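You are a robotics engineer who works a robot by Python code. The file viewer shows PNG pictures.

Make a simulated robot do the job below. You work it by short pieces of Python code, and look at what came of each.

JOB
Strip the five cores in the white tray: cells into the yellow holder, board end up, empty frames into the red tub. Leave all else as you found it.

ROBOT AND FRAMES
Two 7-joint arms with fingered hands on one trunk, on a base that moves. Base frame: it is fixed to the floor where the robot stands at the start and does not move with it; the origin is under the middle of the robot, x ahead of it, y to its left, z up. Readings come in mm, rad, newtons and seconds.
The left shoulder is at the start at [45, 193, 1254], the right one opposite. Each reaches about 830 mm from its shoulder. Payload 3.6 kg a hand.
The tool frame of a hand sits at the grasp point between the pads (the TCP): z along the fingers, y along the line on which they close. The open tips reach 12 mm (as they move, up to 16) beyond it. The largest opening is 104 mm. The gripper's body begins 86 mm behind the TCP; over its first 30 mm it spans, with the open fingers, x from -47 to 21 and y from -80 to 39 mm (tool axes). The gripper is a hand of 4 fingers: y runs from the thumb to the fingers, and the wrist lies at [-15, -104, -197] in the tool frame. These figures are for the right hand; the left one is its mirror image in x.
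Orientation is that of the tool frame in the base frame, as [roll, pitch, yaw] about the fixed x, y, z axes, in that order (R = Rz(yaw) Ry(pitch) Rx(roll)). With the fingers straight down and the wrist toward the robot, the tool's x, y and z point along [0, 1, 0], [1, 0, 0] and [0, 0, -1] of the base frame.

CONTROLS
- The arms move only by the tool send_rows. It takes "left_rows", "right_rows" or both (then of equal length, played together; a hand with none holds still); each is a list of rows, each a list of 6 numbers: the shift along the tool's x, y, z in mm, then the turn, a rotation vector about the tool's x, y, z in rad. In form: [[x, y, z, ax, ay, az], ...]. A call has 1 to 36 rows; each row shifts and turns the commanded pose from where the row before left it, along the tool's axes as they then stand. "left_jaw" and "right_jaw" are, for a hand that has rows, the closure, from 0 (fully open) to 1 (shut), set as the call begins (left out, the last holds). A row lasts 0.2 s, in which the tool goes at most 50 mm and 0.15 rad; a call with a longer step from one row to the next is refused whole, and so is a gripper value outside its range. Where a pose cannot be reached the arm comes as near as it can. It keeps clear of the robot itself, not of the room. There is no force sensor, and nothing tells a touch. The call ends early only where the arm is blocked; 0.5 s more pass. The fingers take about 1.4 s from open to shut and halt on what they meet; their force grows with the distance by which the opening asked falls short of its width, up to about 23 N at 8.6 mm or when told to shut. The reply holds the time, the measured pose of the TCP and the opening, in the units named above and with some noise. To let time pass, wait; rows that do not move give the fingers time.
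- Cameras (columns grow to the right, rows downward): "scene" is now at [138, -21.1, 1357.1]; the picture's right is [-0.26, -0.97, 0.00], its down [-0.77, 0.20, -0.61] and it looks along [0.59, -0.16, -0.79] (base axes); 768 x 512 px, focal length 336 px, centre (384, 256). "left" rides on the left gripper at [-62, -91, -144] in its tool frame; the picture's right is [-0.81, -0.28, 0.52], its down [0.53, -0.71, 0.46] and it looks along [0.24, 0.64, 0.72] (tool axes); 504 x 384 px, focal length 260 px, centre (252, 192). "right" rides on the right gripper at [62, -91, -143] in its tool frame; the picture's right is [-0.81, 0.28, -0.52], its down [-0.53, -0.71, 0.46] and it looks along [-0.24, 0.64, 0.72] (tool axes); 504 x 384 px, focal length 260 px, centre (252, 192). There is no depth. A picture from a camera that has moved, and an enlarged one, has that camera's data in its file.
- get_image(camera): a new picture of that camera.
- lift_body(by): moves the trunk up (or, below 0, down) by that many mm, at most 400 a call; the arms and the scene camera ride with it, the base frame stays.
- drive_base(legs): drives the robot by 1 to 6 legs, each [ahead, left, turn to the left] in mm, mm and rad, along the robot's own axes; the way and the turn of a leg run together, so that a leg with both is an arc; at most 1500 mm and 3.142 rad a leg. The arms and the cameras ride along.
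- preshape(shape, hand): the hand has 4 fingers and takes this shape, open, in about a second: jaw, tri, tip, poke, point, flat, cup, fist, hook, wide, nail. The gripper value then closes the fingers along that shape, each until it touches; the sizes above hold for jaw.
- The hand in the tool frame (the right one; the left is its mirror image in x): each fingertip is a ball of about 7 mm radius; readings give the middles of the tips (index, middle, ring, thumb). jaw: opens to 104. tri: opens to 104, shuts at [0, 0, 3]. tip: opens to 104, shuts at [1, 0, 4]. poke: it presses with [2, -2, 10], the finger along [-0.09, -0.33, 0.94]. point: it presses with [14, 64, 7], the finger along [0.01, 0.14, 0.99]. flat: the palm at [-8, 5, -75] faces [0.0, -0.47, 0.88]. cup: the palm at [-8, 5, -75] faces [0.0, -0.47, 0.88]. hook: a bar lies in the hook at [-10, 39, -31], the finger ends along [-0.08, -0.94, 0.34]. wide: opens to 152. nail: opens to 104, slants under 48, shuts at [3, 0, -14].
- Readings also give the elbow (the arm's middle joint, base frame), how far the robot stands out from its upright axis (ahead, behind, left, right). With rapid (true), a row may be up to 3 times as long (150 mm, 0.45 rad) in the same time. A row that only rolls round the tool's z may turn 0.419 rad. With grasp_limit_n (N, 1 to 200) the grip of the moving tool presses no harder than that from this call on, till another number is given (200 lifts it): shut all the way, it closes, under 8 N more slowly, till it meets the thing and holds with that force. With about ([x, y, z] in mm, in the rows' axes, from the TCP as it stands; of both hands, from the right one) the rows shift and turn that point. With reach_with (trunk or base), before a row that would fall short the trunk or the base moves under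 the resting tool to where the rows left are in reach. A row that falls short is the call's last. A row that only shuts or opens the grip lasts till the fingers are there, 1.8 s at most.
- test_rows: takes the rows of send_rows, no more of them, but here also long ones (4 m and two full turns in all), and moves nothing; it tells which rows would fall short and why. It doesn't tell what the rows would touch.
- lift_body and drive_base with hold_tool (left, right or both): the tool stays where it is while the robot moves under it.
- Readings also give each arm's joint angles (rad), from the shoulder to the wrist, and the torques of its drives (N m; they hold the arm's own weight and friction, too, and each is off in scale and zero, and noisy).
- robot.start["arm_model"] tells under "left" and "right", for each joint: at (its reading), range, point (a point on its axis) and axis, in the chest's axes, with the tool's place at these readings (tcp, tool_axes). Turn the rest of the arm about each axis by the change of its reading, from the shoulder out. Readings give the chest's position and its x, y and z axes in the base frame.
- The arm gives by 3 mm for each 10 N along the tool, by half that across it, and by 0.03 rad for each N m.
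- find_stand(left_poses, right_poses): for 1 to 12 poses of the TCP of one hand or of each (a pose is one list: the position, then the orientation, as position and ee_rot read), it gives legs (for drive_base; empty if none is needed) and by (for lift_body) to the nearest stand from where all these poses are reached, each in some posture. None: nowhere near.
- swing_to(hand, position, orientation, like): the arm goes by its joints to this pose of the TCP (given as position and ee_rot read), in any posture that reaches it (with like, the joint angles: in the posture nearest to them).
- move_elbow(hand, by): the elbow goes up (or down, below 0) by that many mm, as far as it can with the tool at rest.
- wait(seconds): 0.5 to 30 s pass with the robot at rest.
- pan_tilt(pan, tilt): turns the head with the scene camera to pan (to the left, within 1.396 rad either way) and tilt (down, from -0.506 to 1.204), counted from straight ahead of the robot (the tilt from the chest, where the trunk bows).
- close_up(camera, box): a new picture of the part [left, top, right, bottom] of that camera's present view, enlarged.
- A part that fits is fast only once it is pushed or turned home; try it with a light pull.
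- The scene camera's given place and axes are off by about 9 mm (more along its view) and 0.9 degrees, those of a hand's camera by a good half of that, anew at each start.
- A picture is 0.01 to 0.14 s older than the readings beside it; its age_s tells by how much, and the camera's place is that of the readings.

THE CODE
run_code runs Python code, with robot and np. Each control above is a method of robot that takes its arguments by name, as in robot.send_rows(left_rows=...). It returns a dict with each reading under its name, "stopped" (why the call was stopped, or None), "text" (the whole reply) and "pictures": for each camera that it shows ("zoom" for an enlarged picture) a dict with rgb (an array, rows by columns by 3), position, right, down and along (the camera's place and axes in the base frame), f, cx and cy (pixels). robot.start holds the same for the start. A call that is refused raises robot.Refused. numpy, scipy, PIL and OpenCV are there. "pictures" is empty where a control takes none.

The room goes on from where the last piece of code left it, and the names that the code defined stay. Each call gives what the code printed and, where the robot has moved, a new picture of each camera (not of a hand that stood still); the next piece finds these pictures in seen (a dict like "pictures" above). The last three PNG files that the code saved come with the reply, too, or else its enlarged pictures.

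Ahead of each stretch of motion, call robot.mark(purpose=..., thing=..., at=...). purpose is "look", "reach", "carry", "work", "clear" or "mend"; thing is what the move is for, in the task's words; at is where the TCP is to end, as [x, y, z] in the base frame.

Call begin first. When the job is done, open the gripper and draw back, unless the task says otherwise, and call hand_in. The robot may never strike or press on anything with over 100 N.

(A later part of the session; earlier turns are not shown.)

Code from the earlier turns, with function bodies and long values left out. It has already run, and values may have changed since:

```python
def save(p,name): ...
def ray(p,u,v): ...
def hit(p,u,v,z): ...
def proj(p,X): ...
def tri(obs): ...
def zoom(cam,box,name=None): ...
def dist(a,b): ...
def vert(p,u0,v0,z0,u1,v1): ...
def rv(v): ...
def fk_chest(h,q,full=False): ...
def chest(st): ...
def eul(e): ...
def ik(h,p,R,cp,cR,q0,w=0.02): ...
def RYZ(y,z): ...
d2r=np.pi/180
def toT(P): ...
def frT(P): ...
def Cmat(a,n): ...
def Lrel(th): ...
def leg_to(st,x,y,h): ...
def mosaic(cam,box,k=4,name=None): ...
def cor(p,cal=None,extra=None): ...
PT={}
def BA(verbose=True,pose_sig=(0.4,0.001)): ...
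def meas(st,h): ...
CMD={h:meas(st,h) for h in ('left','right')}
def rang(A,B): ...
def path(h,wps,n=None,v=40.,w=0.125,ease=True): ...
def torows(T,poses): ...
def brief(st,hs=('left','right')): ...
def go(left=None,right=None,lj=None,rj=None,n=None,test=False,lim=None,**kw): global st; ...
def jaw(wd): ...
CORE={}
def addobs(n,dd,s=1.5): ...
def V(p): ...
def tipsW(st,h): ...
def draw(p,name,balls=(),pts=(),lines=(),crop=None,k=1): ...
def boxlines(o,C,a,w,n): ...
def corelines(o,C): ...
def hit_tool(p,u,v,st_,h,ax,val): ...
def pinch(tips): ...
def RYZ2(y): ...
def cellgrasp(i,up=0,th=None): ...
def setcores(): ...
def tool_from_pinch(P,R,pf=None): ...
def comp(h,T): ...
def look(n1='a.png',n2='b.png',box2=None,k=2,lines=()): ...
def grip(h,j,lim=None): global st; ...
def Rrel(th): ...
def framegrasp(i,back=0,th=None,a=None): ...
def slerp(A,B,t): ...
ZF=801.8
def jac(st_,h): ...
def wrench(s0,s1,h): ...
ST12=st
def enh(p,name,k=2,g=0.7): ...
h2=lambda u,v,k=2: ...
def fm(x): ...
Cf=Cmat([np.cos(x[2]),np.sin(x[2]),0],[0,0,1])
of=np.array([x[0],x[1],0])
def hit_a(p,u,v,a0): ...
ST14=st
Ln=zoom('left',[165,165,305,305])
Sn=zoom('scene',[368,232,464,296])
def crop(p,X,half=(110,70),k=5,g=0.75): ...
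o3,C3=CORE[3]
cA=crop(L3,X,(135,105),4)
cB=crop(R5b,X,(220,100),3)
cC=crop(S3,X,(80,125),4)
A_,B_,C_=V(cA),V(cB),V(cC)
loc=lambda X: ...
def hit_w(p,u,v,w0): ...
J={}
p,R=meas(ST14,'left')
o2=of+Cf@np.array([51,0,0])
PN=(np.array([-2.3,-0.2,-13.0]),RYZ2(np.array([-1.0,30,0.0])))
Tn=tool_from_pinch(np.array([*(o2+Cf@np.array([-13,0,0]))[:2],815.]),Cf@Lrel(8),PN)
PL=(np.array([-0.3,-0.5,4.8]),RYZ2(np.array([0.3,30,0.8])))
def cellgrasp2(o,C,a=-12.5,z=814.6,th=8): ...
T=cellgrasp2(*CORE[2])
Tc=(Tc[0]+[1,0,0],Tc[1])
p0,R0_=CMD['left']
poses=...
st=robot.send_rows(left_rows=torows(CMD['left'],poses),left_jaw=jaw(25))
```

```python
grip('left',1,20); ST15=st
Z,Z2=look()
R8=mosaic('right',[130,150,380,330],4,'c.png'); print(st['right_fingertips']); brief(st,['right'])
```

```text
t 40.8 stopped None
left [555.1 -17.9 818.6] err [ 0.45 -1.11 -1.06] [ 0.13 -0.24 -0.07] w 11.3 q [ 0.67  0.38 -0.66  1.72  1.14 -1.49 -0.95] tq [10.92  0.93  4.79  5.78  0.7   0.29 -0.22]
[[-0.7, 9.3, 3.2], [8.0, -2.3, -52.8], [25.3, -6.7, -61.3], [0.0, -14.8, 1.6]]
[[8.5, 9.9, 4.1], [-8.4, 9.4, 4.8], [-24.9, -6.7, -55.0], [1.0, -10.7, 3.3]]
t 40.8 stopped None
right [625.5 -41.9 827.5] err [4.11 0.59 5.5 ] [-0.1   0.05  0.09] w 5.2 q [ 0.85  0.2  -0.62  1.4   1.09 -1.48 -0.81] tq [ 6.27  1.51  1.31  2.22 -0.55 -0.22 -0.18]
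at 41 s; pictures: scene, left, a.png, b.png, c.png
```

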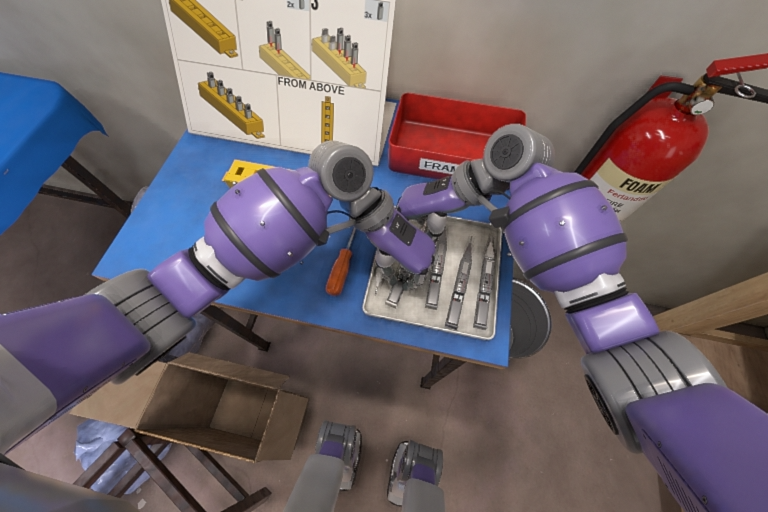

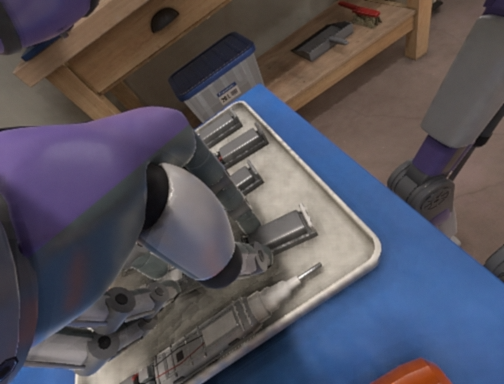

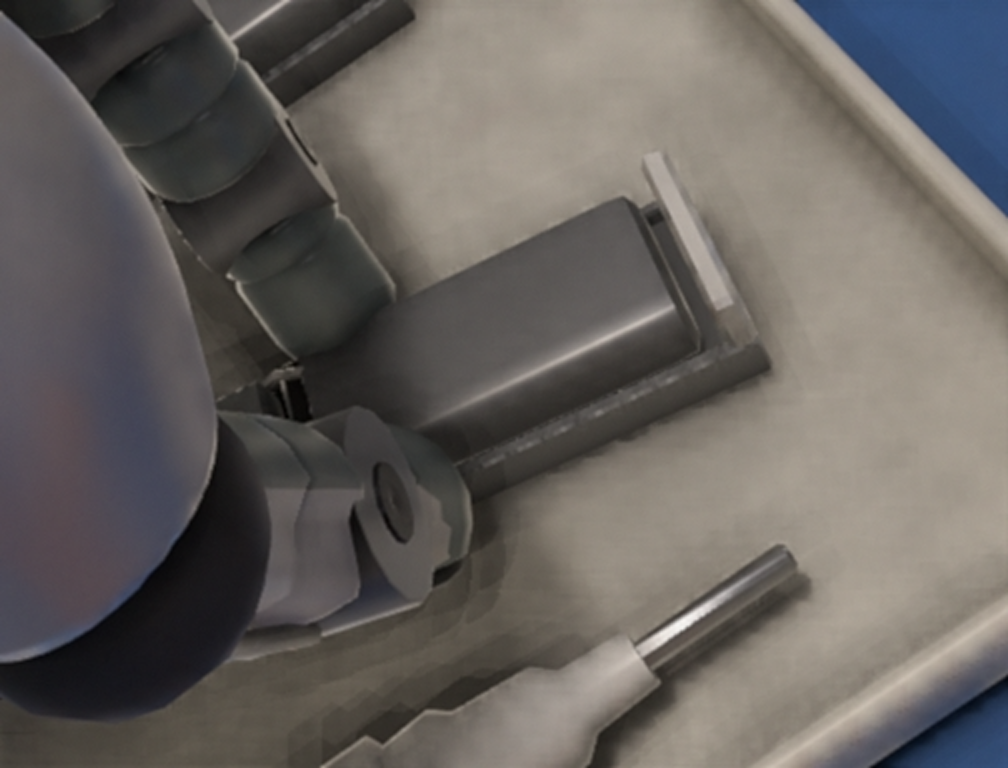

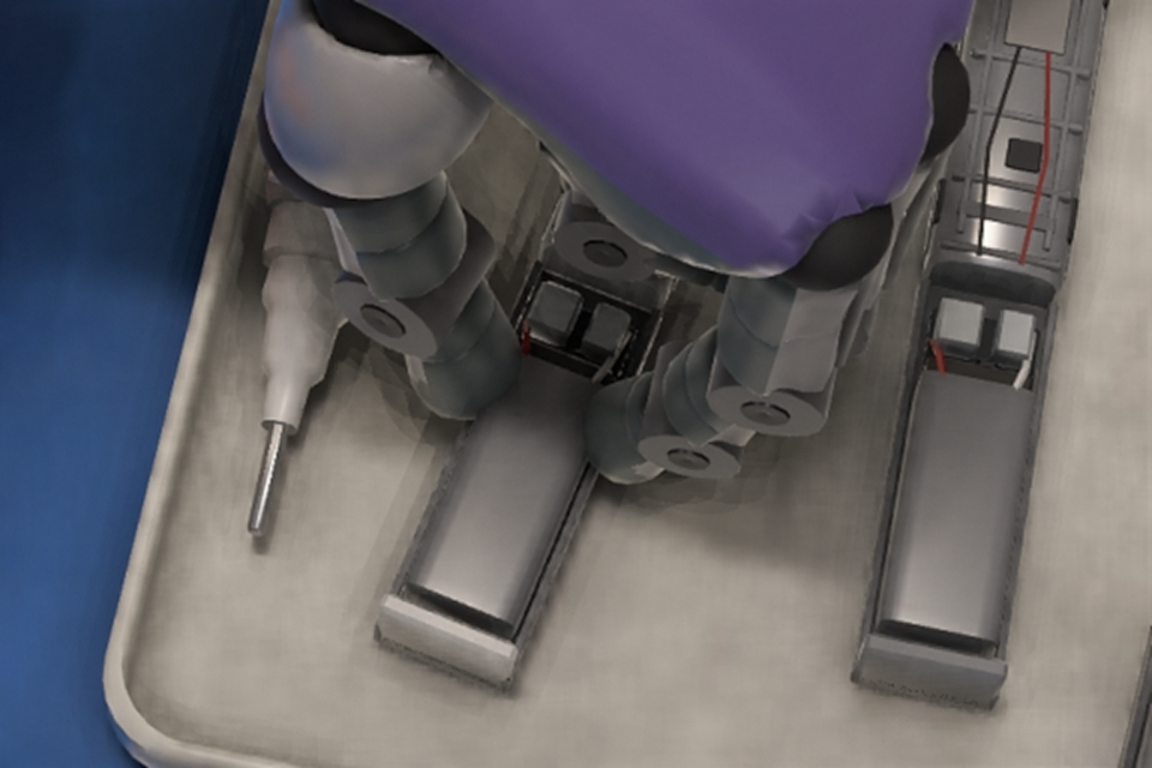

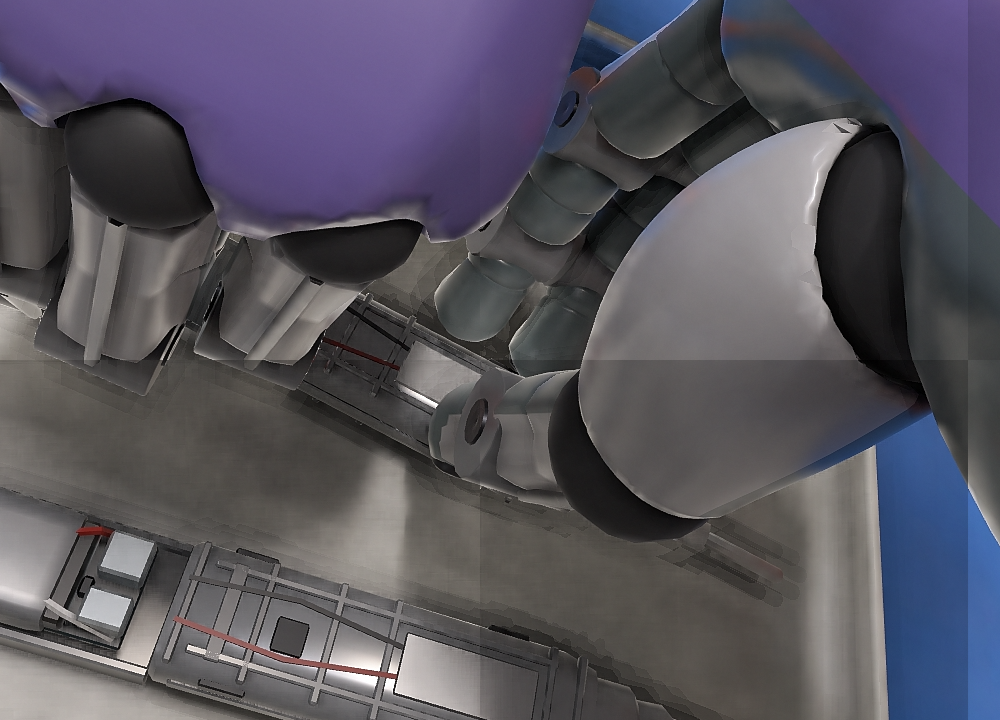

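```python
def frame_from_wall(p,uv_end,uv2,side=1,z=809.8):
    A=hit(V(p),*uv_end,z); B=hit(V(p),*uv2,z); a=B-A; C=Cmat(a,[0,0,1]); o=A+C@np.array([51,-side*10.1,0]); o[2]=ZF; return o,C
o2,C2=frame_from_wall(Z,h2(755,343),h2(470,474)); print(o2,np.degrees(np.arctan2(C2[1,0],C2[0,0])))
print([C2.T@(t-np.r_[o2[:2],0]) for t in tipsW(st,'left')[[0,3]]])
print(hit(V(Z2),*h2(522,362,1.5),815.5),[C2.T@(hit(V(Z2),*h2(u,v,1.5),815.5)-o2) for u,v in ((528,360),(597,382),(418,587),(510,625))])
```

```text
[568.69 -18.33 801.8 ] -23.861049819543496
[array([-13.45, -14.49, 815.72]), array([-13.27,   9.65, 816.71])]
[561.17 -10.18 815.5 ] [array([-9.56,  3.74, 13.7 ]), array([-8.91, -6.37, 13.7 ]), array([-46.39,   5.4 ,  13.7 ]), array([-46.57,  -8.17,  13.7 ])]
at 41 s; pictures: none, as the robot has not moved
```

```python
Za=zoom('left',[232,186,322,266]); Za['cam']='left'; Zb=zoom('scene',[372,258,452,312]); Zb['cam']='scene'
tp=tipsW(st,'left')[[0,3]]
draw(Za,'a.png',[(t,7) for t in tp],k=2); draw(Zb,'b.png',[(t,7) for t in tp],[PT[k] for k in ('t1','r3','w3','c3')],k=1.5)
```

```text
at 41 s; pictures: a.png, b.png
```

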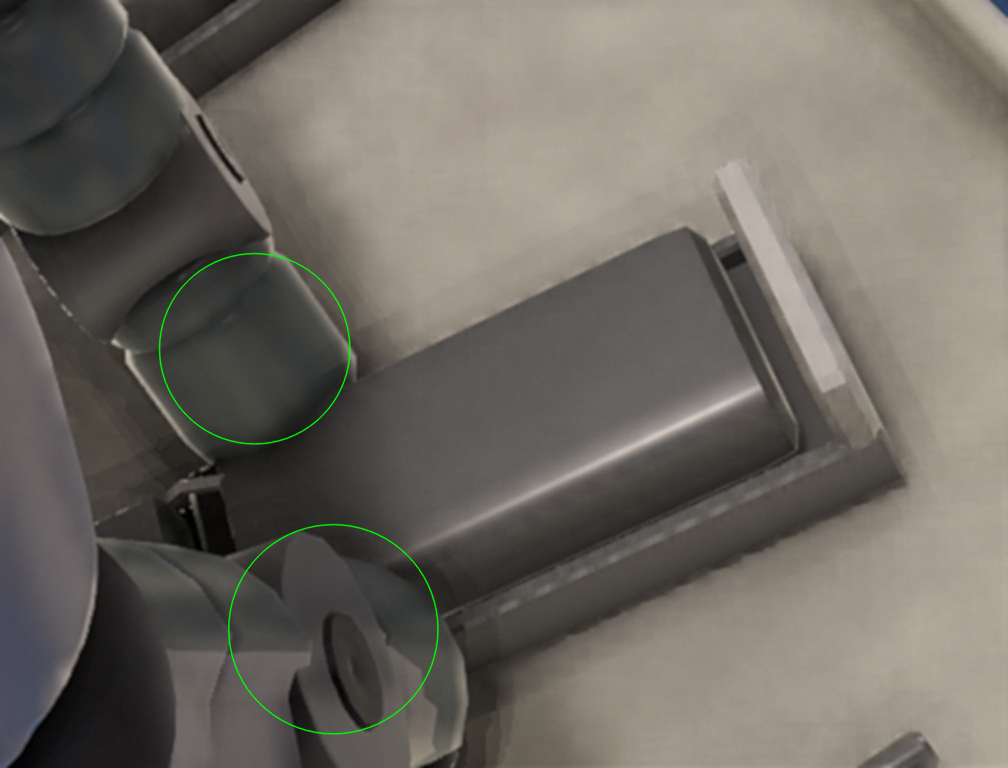

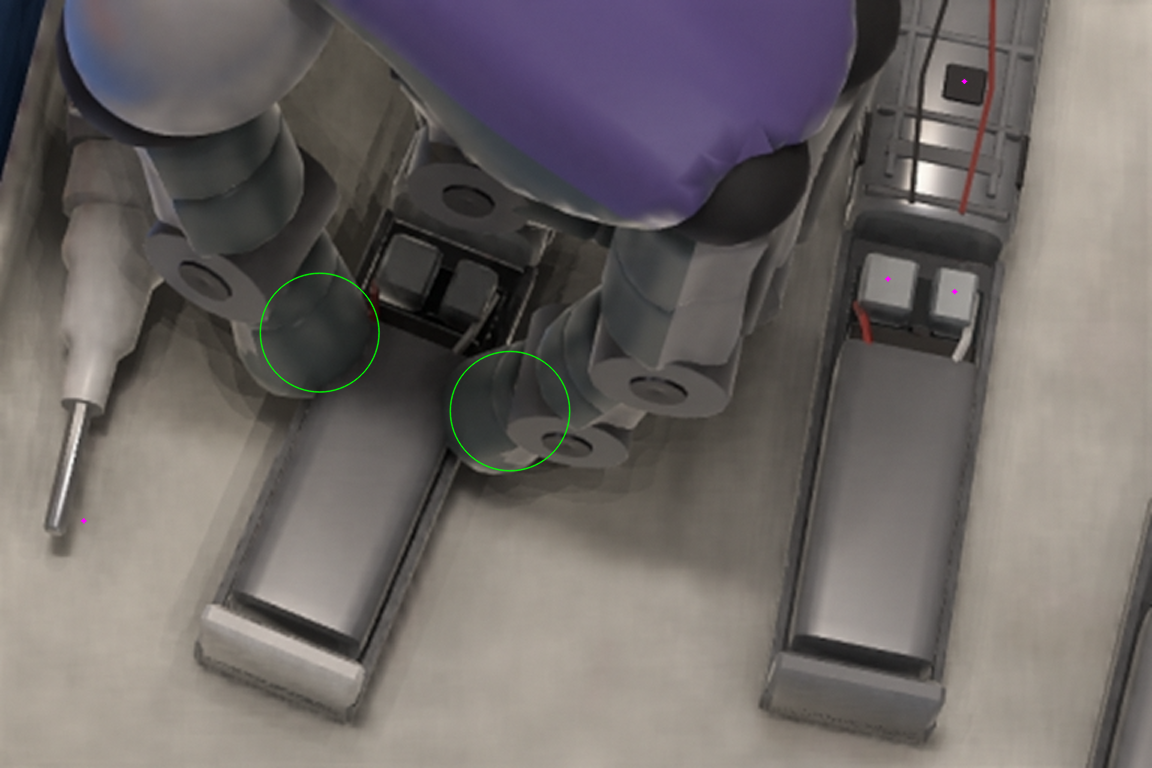

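```python
for n,a,b in (('plate near',(831,384),(215,610)),('plate far',(732,172),(355,667)),('bottom corner',(905,483),(195,660)),('cell corner near',(757,378),(243,592)),('cell corner far',(690,232),(352,640)),('tDIP',(352,670),(203,281)),('iDIP',(220,147),(567,445))):
    X,e=tri([(V(Za),*h2(*a)),(V(Zb),*h2(*b,1.5))]); p,R=meas(st,'left'); print(n,X,e,C2.T@(X-np.r_[o2[:2],0]),R.T@(X-p))
print(tp)
```

```text
plate near [526.49   9.26 815.91] [0.3, 0.3] [-49.75   8.16 815.91] [-36.04 -14.43   7.49]
plate far [519.05  -6.56 817.06] [0.2, 0.2] [-50.16  -9.32 817.06] [-37.07   3.04   6.84]
bottom corner [525.62  11.13 801.25] [0.1, 0.1] [-51.31   9.52 801.25] [-35.5  -16.14  22.19]
cell corner near [528.92   5.61 816.08] [0.2, 0.2] [-46.05   5.81 816.08] [-32.46 -11.97   6.87]
cell corner far [523.42  -6.79 814.61] [0.3, 0.3] [-46.06  -7.76 814.61] [-32.64   1.56   8.66]
tDIP [560.49   9.6  833.85] [0.4, 0.4] [-18.79  22.22 833.85] [ -7.52 -27.18 -14.91]
iDIP [541.97 -31.58 827.76] [0.4, 0.4] [-19.08 -22.93 827.76] [-8.17 17.8  -7.74]
[[550.52 -26.14 815.72]
 [560.45  -4.14 816.71]]
at 41 s; pictures: none, as the robot has not moved
```

```python
pl,Rl=CMD['left']; pm,Rm=meas(st,'left')
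mid=tp.mean(0)
Rn=rv(C2[:,0]*(-2.0*d2r))@rv([0,0,-1.5*d2r])@Rl
tgt=(pl+[0,0,-3.6]+C2[:,1]*1.0-C2[:,0]*0.5,Rn)
poses=[(pl+(tgt[0]-pl)*t,slerp(Rl,Rn,t)) for t in (0.02,0.05,.5,1,1)]
st=robot.send_rows(left_rows=torows(CMD['left'],poses),left_jaw=jaw(21)); CMD['left']=poses[-1]; brief(st,['left']); print(tipsW(st,'left')[[0,3]])
ST16=st
grip('left',1,20); print(tipsW(st,'left')[[0,3]]); ST17=st
Z,Z2=look()
```

```text
t 43.0 stopped None
left [556.3 -15.8 816.5] err [ 1.71 -0.13  0.44] [ 0.08 -0.23  0.01] w 21.5 q [ 0.67  0.38 -0.64  1.69  1.19 -1.49 -1.01] tq [ 9.29  0.9   3.55  5.19  0.58  0.24 -0.16]
[[548.41 -31.93 812.66]
 [563.21   1.59 812.5 ]]
t 44.4 stopped None
left [556. -16. 817.] err [ 1.41 -0.33  0.94] [-0.12 -0.14  0.1 ] w 9.9 q [ 0.67  0.38 -0.64  1.69  1.19 -1.49 -1.01] tq [ 9.09  1.51  3.34  4.49  0.34  0.17 -0.21]
[[-0.4, 9.6, 4.6], [9.1, -2.9, -50.9], [25.1, -7.3, -56.7], [0.5, -17.3, 3.3]]
[[551.12 -24.62 813.08]
 [562.83  -0.36 812.63]]
at 44 s; pictures: scene, a.png, b.png
```

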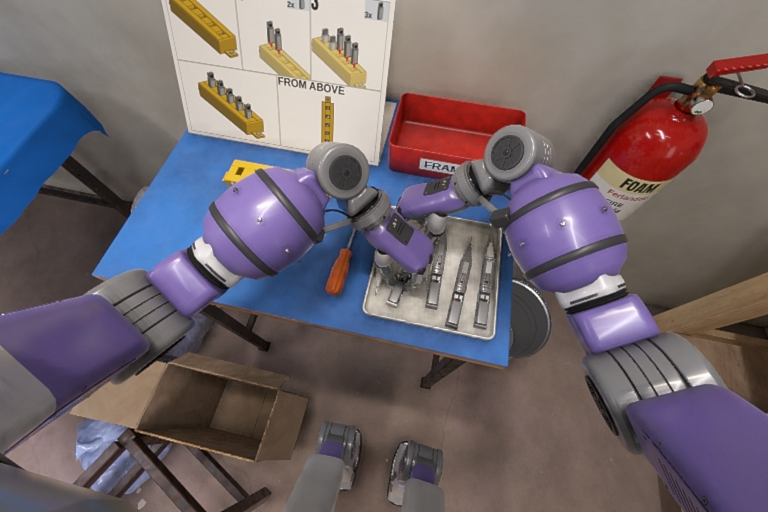

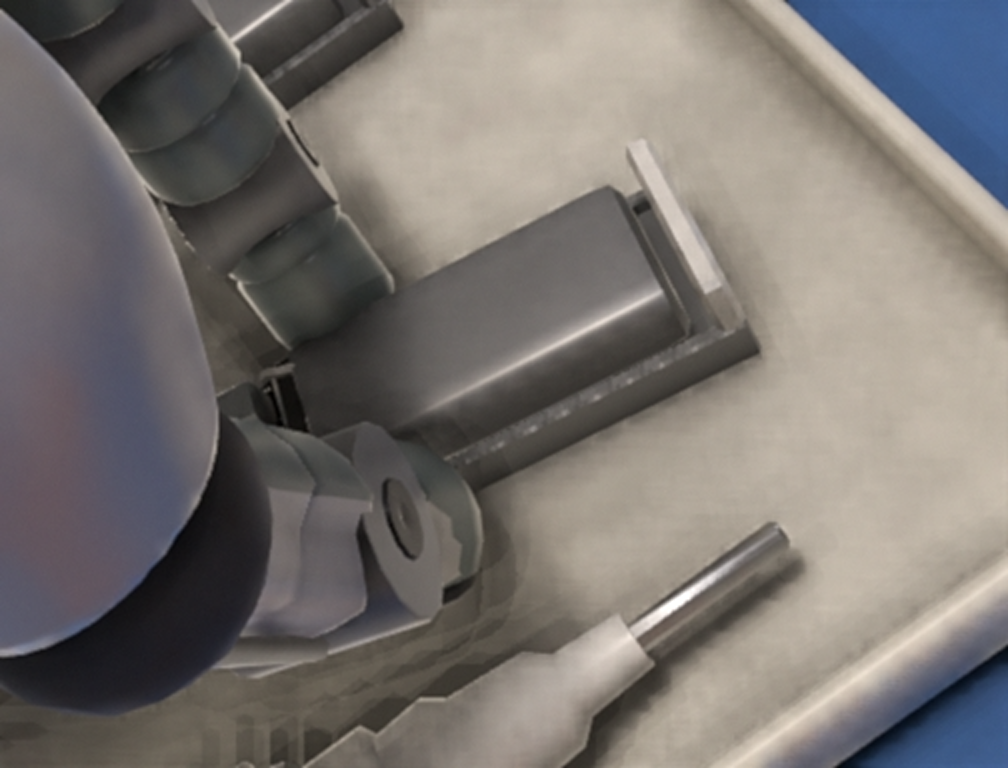

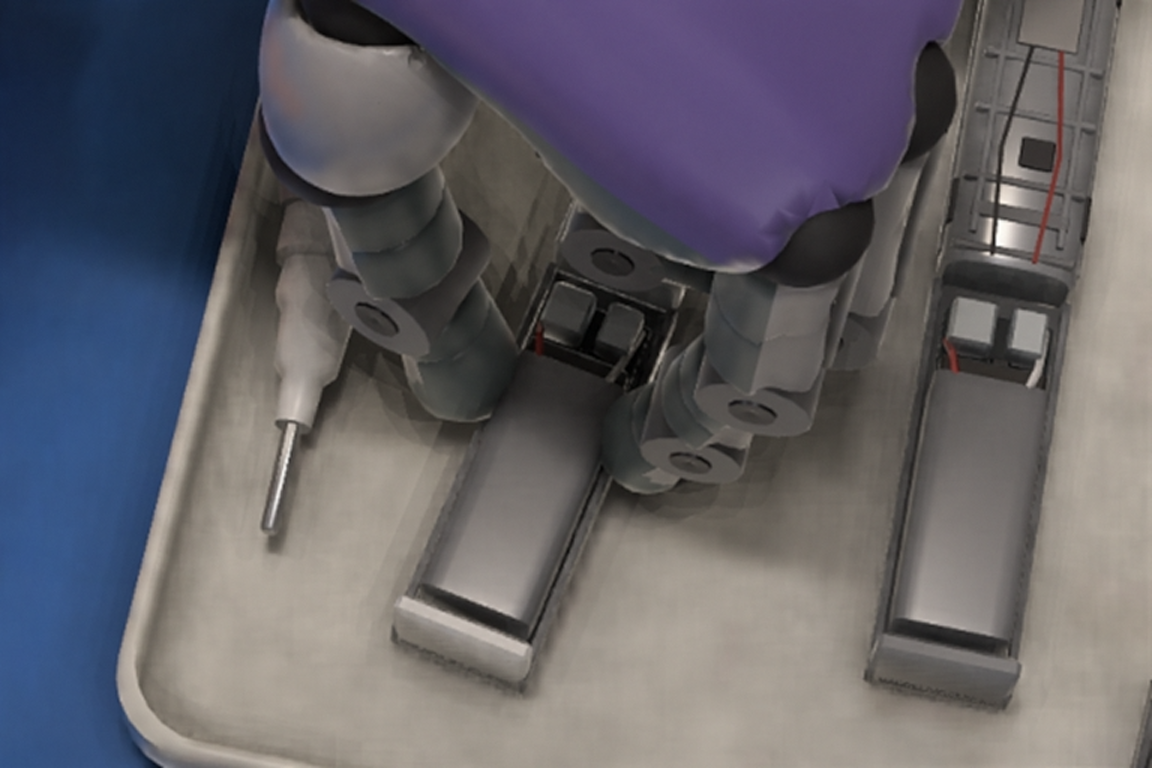

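```python
pr,Rr=CMD['right']; pl,Rl=CMD['left']
robot.mark(purpose="work",thing="pull the cell out of its frame",at=[float(v) for v in pl+[0,0,18]])
go(left=[(pl+[0,0,18]+C2[:,0]*1.5+C2[:,1]*1.0,Rl)],right=[(pr+[0,0,-4],Rr)],n=6)
print('L',wrench(ST12,st,'left')[0],'R',wrench(ST12,st,'right')[0],st['left_fingertips'],st['right_fingertips'])
Z,Z2=look()
R8=mosaic('right',[80,150,380,330],4,'c.png')
```

```text
t 46.0 stopped None
left [557.3 -15.2 831.2] err [ 0.93  0.16 -2.86] [ 0.12  0.   -0.04] w 8.0 q [ 0.69  0.39 -0.64  1.72  1.2  -1.52 -0.98] tq [12.56  0.25  5.84  8.46  1.72  0.27 -0.07]
right [625.8 -41.8 829.4] err [ 4.41  0.69 11.4 ] [ 0.07 -0.13 -0.03] w 5.9 q [ 0.85  0.2  -0.61  1.4   1.09 -1.48 -0.81] tq [ 3.29  2.65 -1.94  0.06 -1.35 -0.28 -0.34]
L [ 0.36 -0.42 -8.4 ] R [ 1.3  -2.5  21.41] [[-0.6, 8.9, 3.7], [9.5, -3.2, -54.1], [25.7, -5.5, -62.1], [0.4, -14.3, 2.6]] [[8.5, 9.9, 4.1], [-9.2, 10.6, 4.2], [-24.9, -6.7, -55.0], [0.5, -11.6, 2.8]]
at 46 s; pictures: scene, left, a.png, b.png, c.png
```

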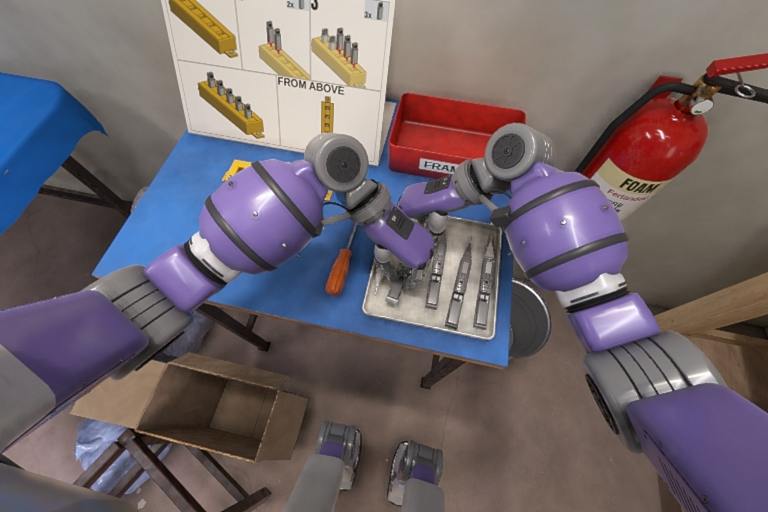

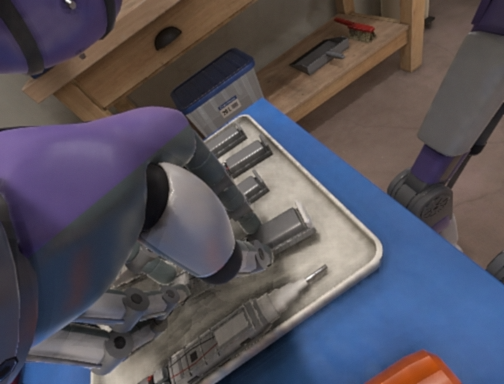

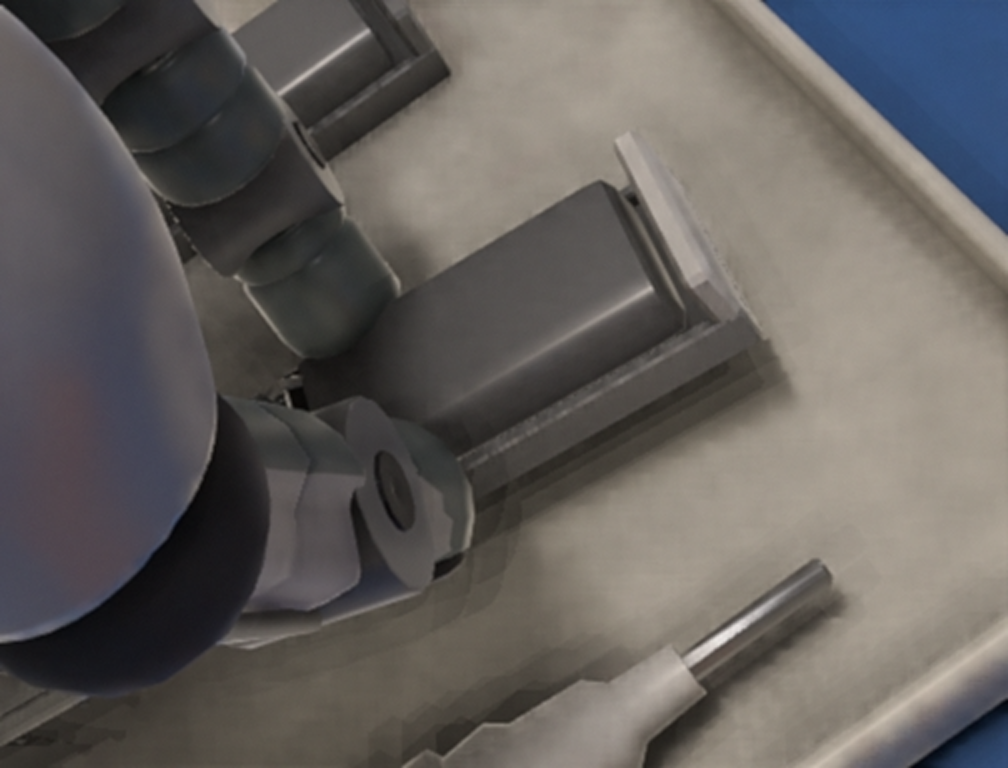

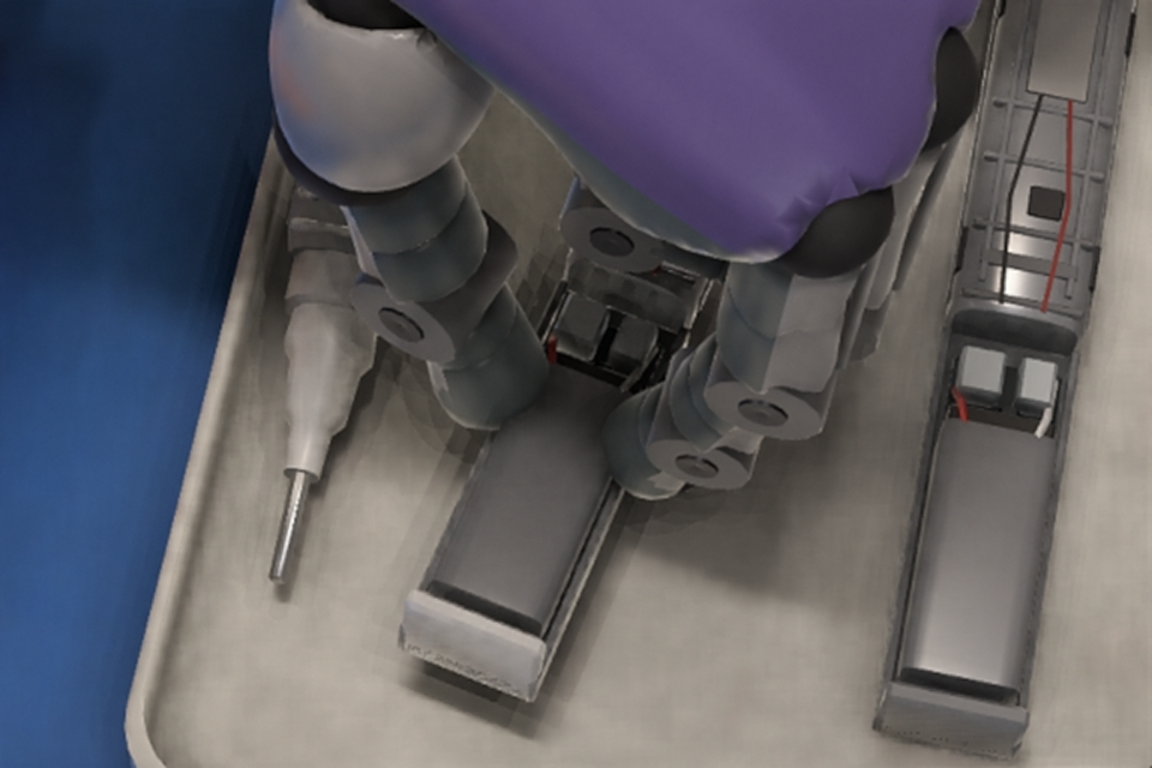

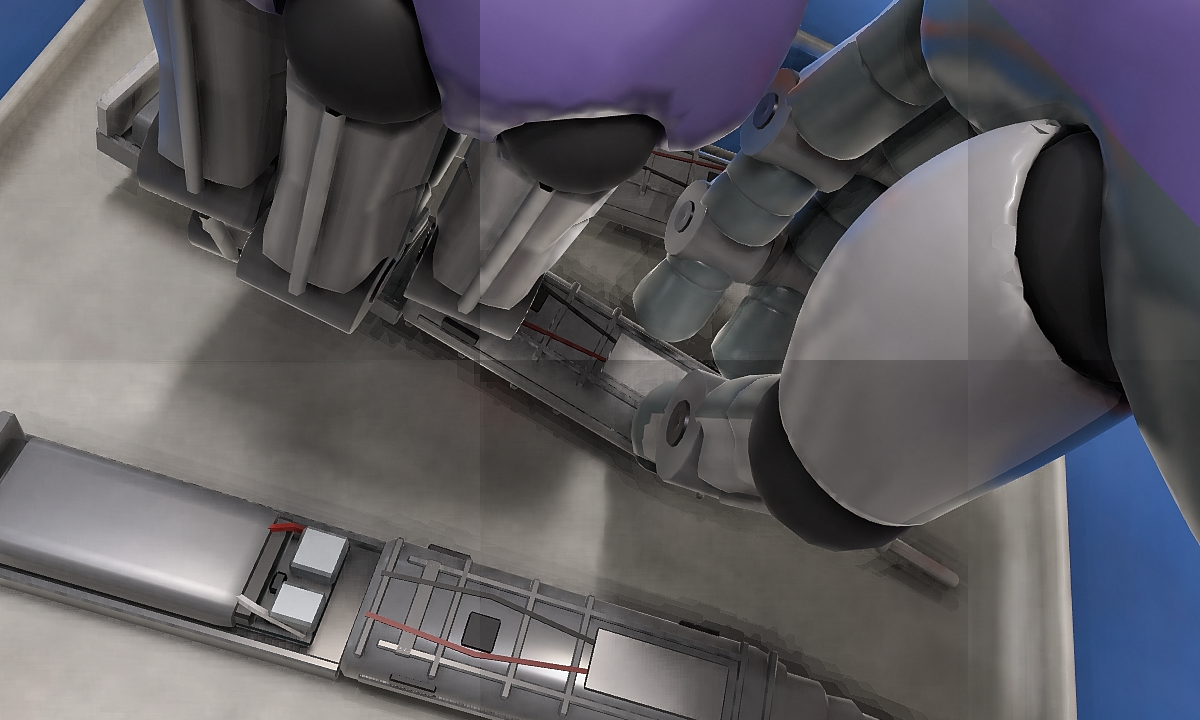

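```python
ST18=st
pl,Rl=CMD['left']; mid=tipsW(st,'left')[[0,3]].mean(0); pm,Rm=meas(st,'left'); c=pl+Rl@(Rm.T@(mid-pm))
def about(T,c,axis,ang,d=(0,0,0)):
    Q=rv(np.array(axis,float)/np.linalg.norm(axis)*ang*d2r); return (c+Q@(T[0]-c)+np.array(d,float),Q@T[1])
robot.mark(purpose="work",thing="twist the cell loose",at=[float(v) for v in pl])
TL0=CMD['left']
go(left=[about(TL0,c,[0,0,1],20,(0,0,-2.5))],n=6)
brief(st,['right'])
print('L',wrench(ST12,st,'left'),'R',wrench(ST12,st,'right')[0],st['left_fingertips'],st['right_fingertips'])
Z,Z2=look()
```

```text
t 47.8 stopped None
left [556.2 -16.2 830.6] err [-1.06 -0.82 -0.96] [ 0.12  0.1  -0.1 ] w 5.3 q [ 0.54  0.42 -0.56  1.88  1.04 -1.36 -0.69] tq [11.    2.13  5.78  7.54  0.55  0.7  -0.11]
t 47.8 stopped None
right [625.6 -41.8 829.3] err [ 4.21  0.69 11.3 ] [ 0.16 -0.22 -0.05] w 6.7 q [ 0.85  0.2  -0.61  1.4   1.09 -1.48 -0.82] tq [ 3.06  3.12 -1.79  0.5  -1.26 -0.47 -0.29]
L (array([-2.  , -0.41, -3.24]), array([-1.55,  0.79,  0.05,  0.92, -0.1 ,  0.1 ,  0.03]), array([ 5.23, -5.73, -4.55,  0.85,  1.51, -1.2 ])) R [ 2.3  -1.83 20.16] [[-2.3, 9.2, 3.8], [8.6, -2.2, -59.3], [24.7, -5.1, -64.7], [3.0, -14.2, 3.0]] [[8.9, 9.1, 4.1], [-9.2, 10.6, 4.2], [-24.9, -6.7, -55.0], [0.5, -11.6, 2.8]]
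at 48 s; pictures: scene, left, a.png, b.png
```

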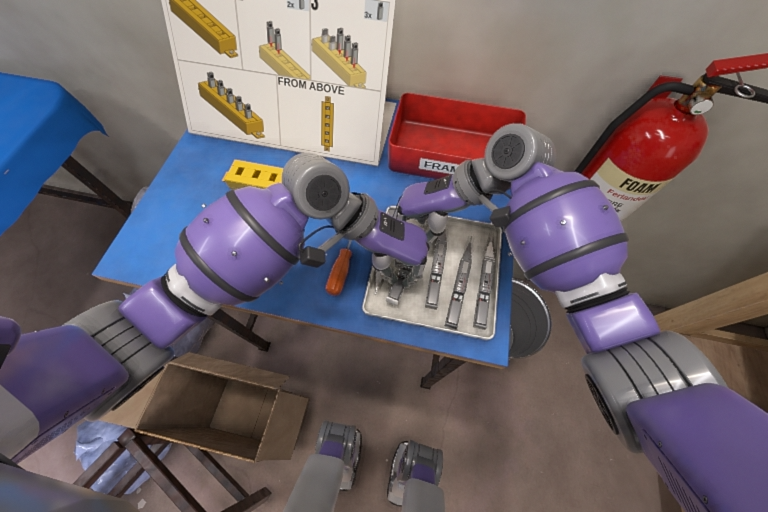

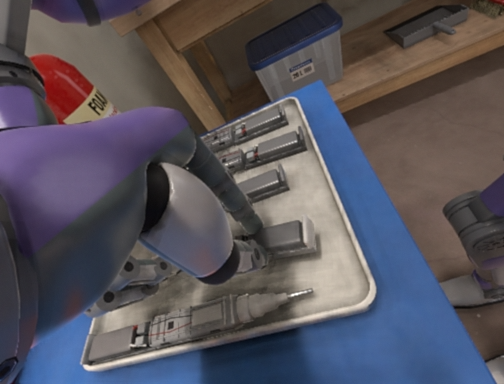

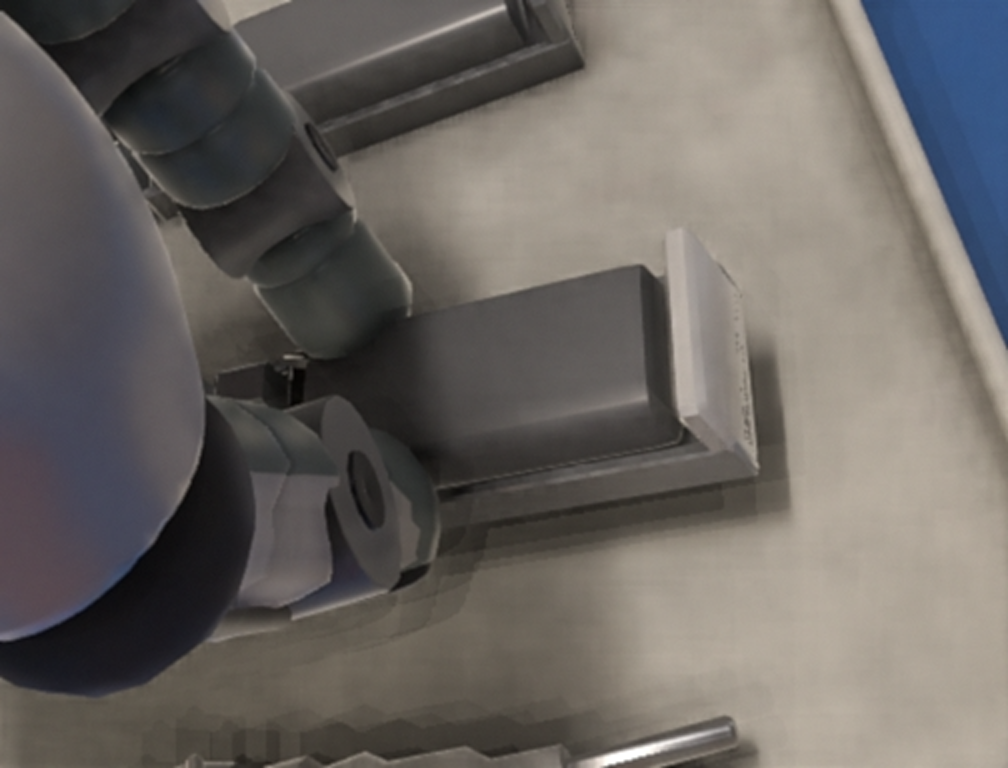

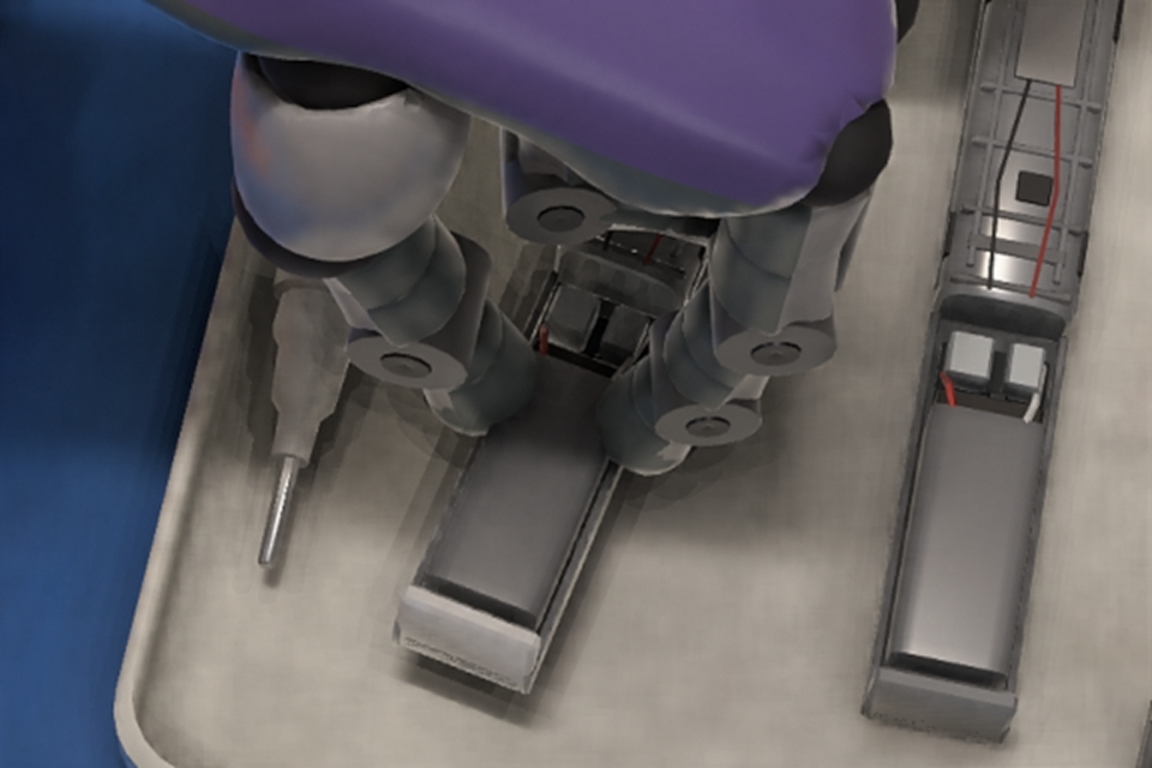

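```python
robot.mark(purpose="mend",thing="set the core down and grip the cell with the nails",at=[556.,-20.,840.])
pr,Rr=CMD['right']
Tdown=(TL0[0]+[0,0,-16]-C2[:,1]*5-C2[:,0]*1.0,rv([0,0,3*d2r])@TL0[1])
go(left=[Tdown],right=[(pr+[2,0,9],Rr)],n=6)
pl,Rl=CMD['left']; pr,Rr=CMD['right']
Cn=Cmat([np.cos(-20.5*d2r),np.sin(-20.5*d2r),0],[0,0,1])
Rl2=Cn@Lrel(0); Rr2=Cn@Rrel(20)
lp=[(pl,Rl),(pl+[0,0,2],Rl),(pl+[0,0,10],slerp(Rl,Rl2,.3)),(pl+[-2,0,19],slerp(Rl,Rl2,.7)),(pl+[-3,0,22],Rl2)]
rp=[(pr+[0,0,d],slerp(Rr,Rr2,t)) for d,t in ((3,0),(8,.2),(13,.5),(16,.8),(17,1))]
st=robot.send_rows(left_rows=torows(CMD['left'],lp),right_rows=torows(CMD['right'],rp),left_jaw=jaw(26)); CMD['left']=lp[-1]; CMD['right']=rp[-1]; brief(st)
st=robot.preshape(shape='nail',hand='left'); st=robot.preshape(shape='tip',hand='right'); print(st['left_fingertips'],st['right_fingertips'])
Za=zoom('left',[215,185,345,300]); Za['cam']='left'; enh(Za,'a.png',2,0.9)
Zb=zoom('scene',[372,250,462,312]); Zb['cam']='scene'; enh(Zb,'b.png',1.5,0.9)
R8=mosaic('right',[80,150,380,330],4,'c.png')
```

```text
t 49.5 stopped None
left [555.3 -20.9 819. ] err [ 1.87 -1.37  0.94] [ 0.01 -0.13 -0.28] w 5.6 q [ 0.66  0.39 -0.65  1.72  1.17 -1.46 -0.96] tq [ 9.11  1.26  3.57  4.54  0.6  -0.21 -0.01]
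right [624.2 -41.2 829.1] err [0.81 1.29 2.1 ] [-0.03  0.09  0.02] w 5.1 q [ 0.85  0.2  -0.62  1.41  1.09 -1.49 -0.81] tq [ 9.24  0.18  3.63  3.7   0.    0.31 -0.13]
t 51.0 stopped None
left [551.2 -20.6 839.2] err [ 0.77 -1.07 -0.86] [-0.38 -0.1  -0.07] w 25.4 q [ 0.62  0.43 -0.66  1.92  1.04 -1.43 -0.88] tq [10.11  1.37  4.88  5.39  0.69  0.31 -0.22]
right [624.7 -43.4 844.1] err [ 1.31 -0.91  0.1 ] [ 0.01 -0.07  0.17] w 5.1 q [ 0.89  0.18 -0.59  1.34  1.15 -1.55 -0.77] tq [10.58 -1.75  3.85  4.84  0.64  0.24  0.03]
[[-0.1, 58.5, 1.5], [8.4, -4.1, -46.8], [25.3, -7.2, -54.7], [-0.2, -59.0, 1.0]] [[0.4, 57.0, 3.4], [-8.5, -4.8, -45.6], [-24.9, -6.7, -55.0], [0.6, -58.7, 1.8]]
at 54 s; pictures: scene, right, left, a.png, b.png, c.png
```

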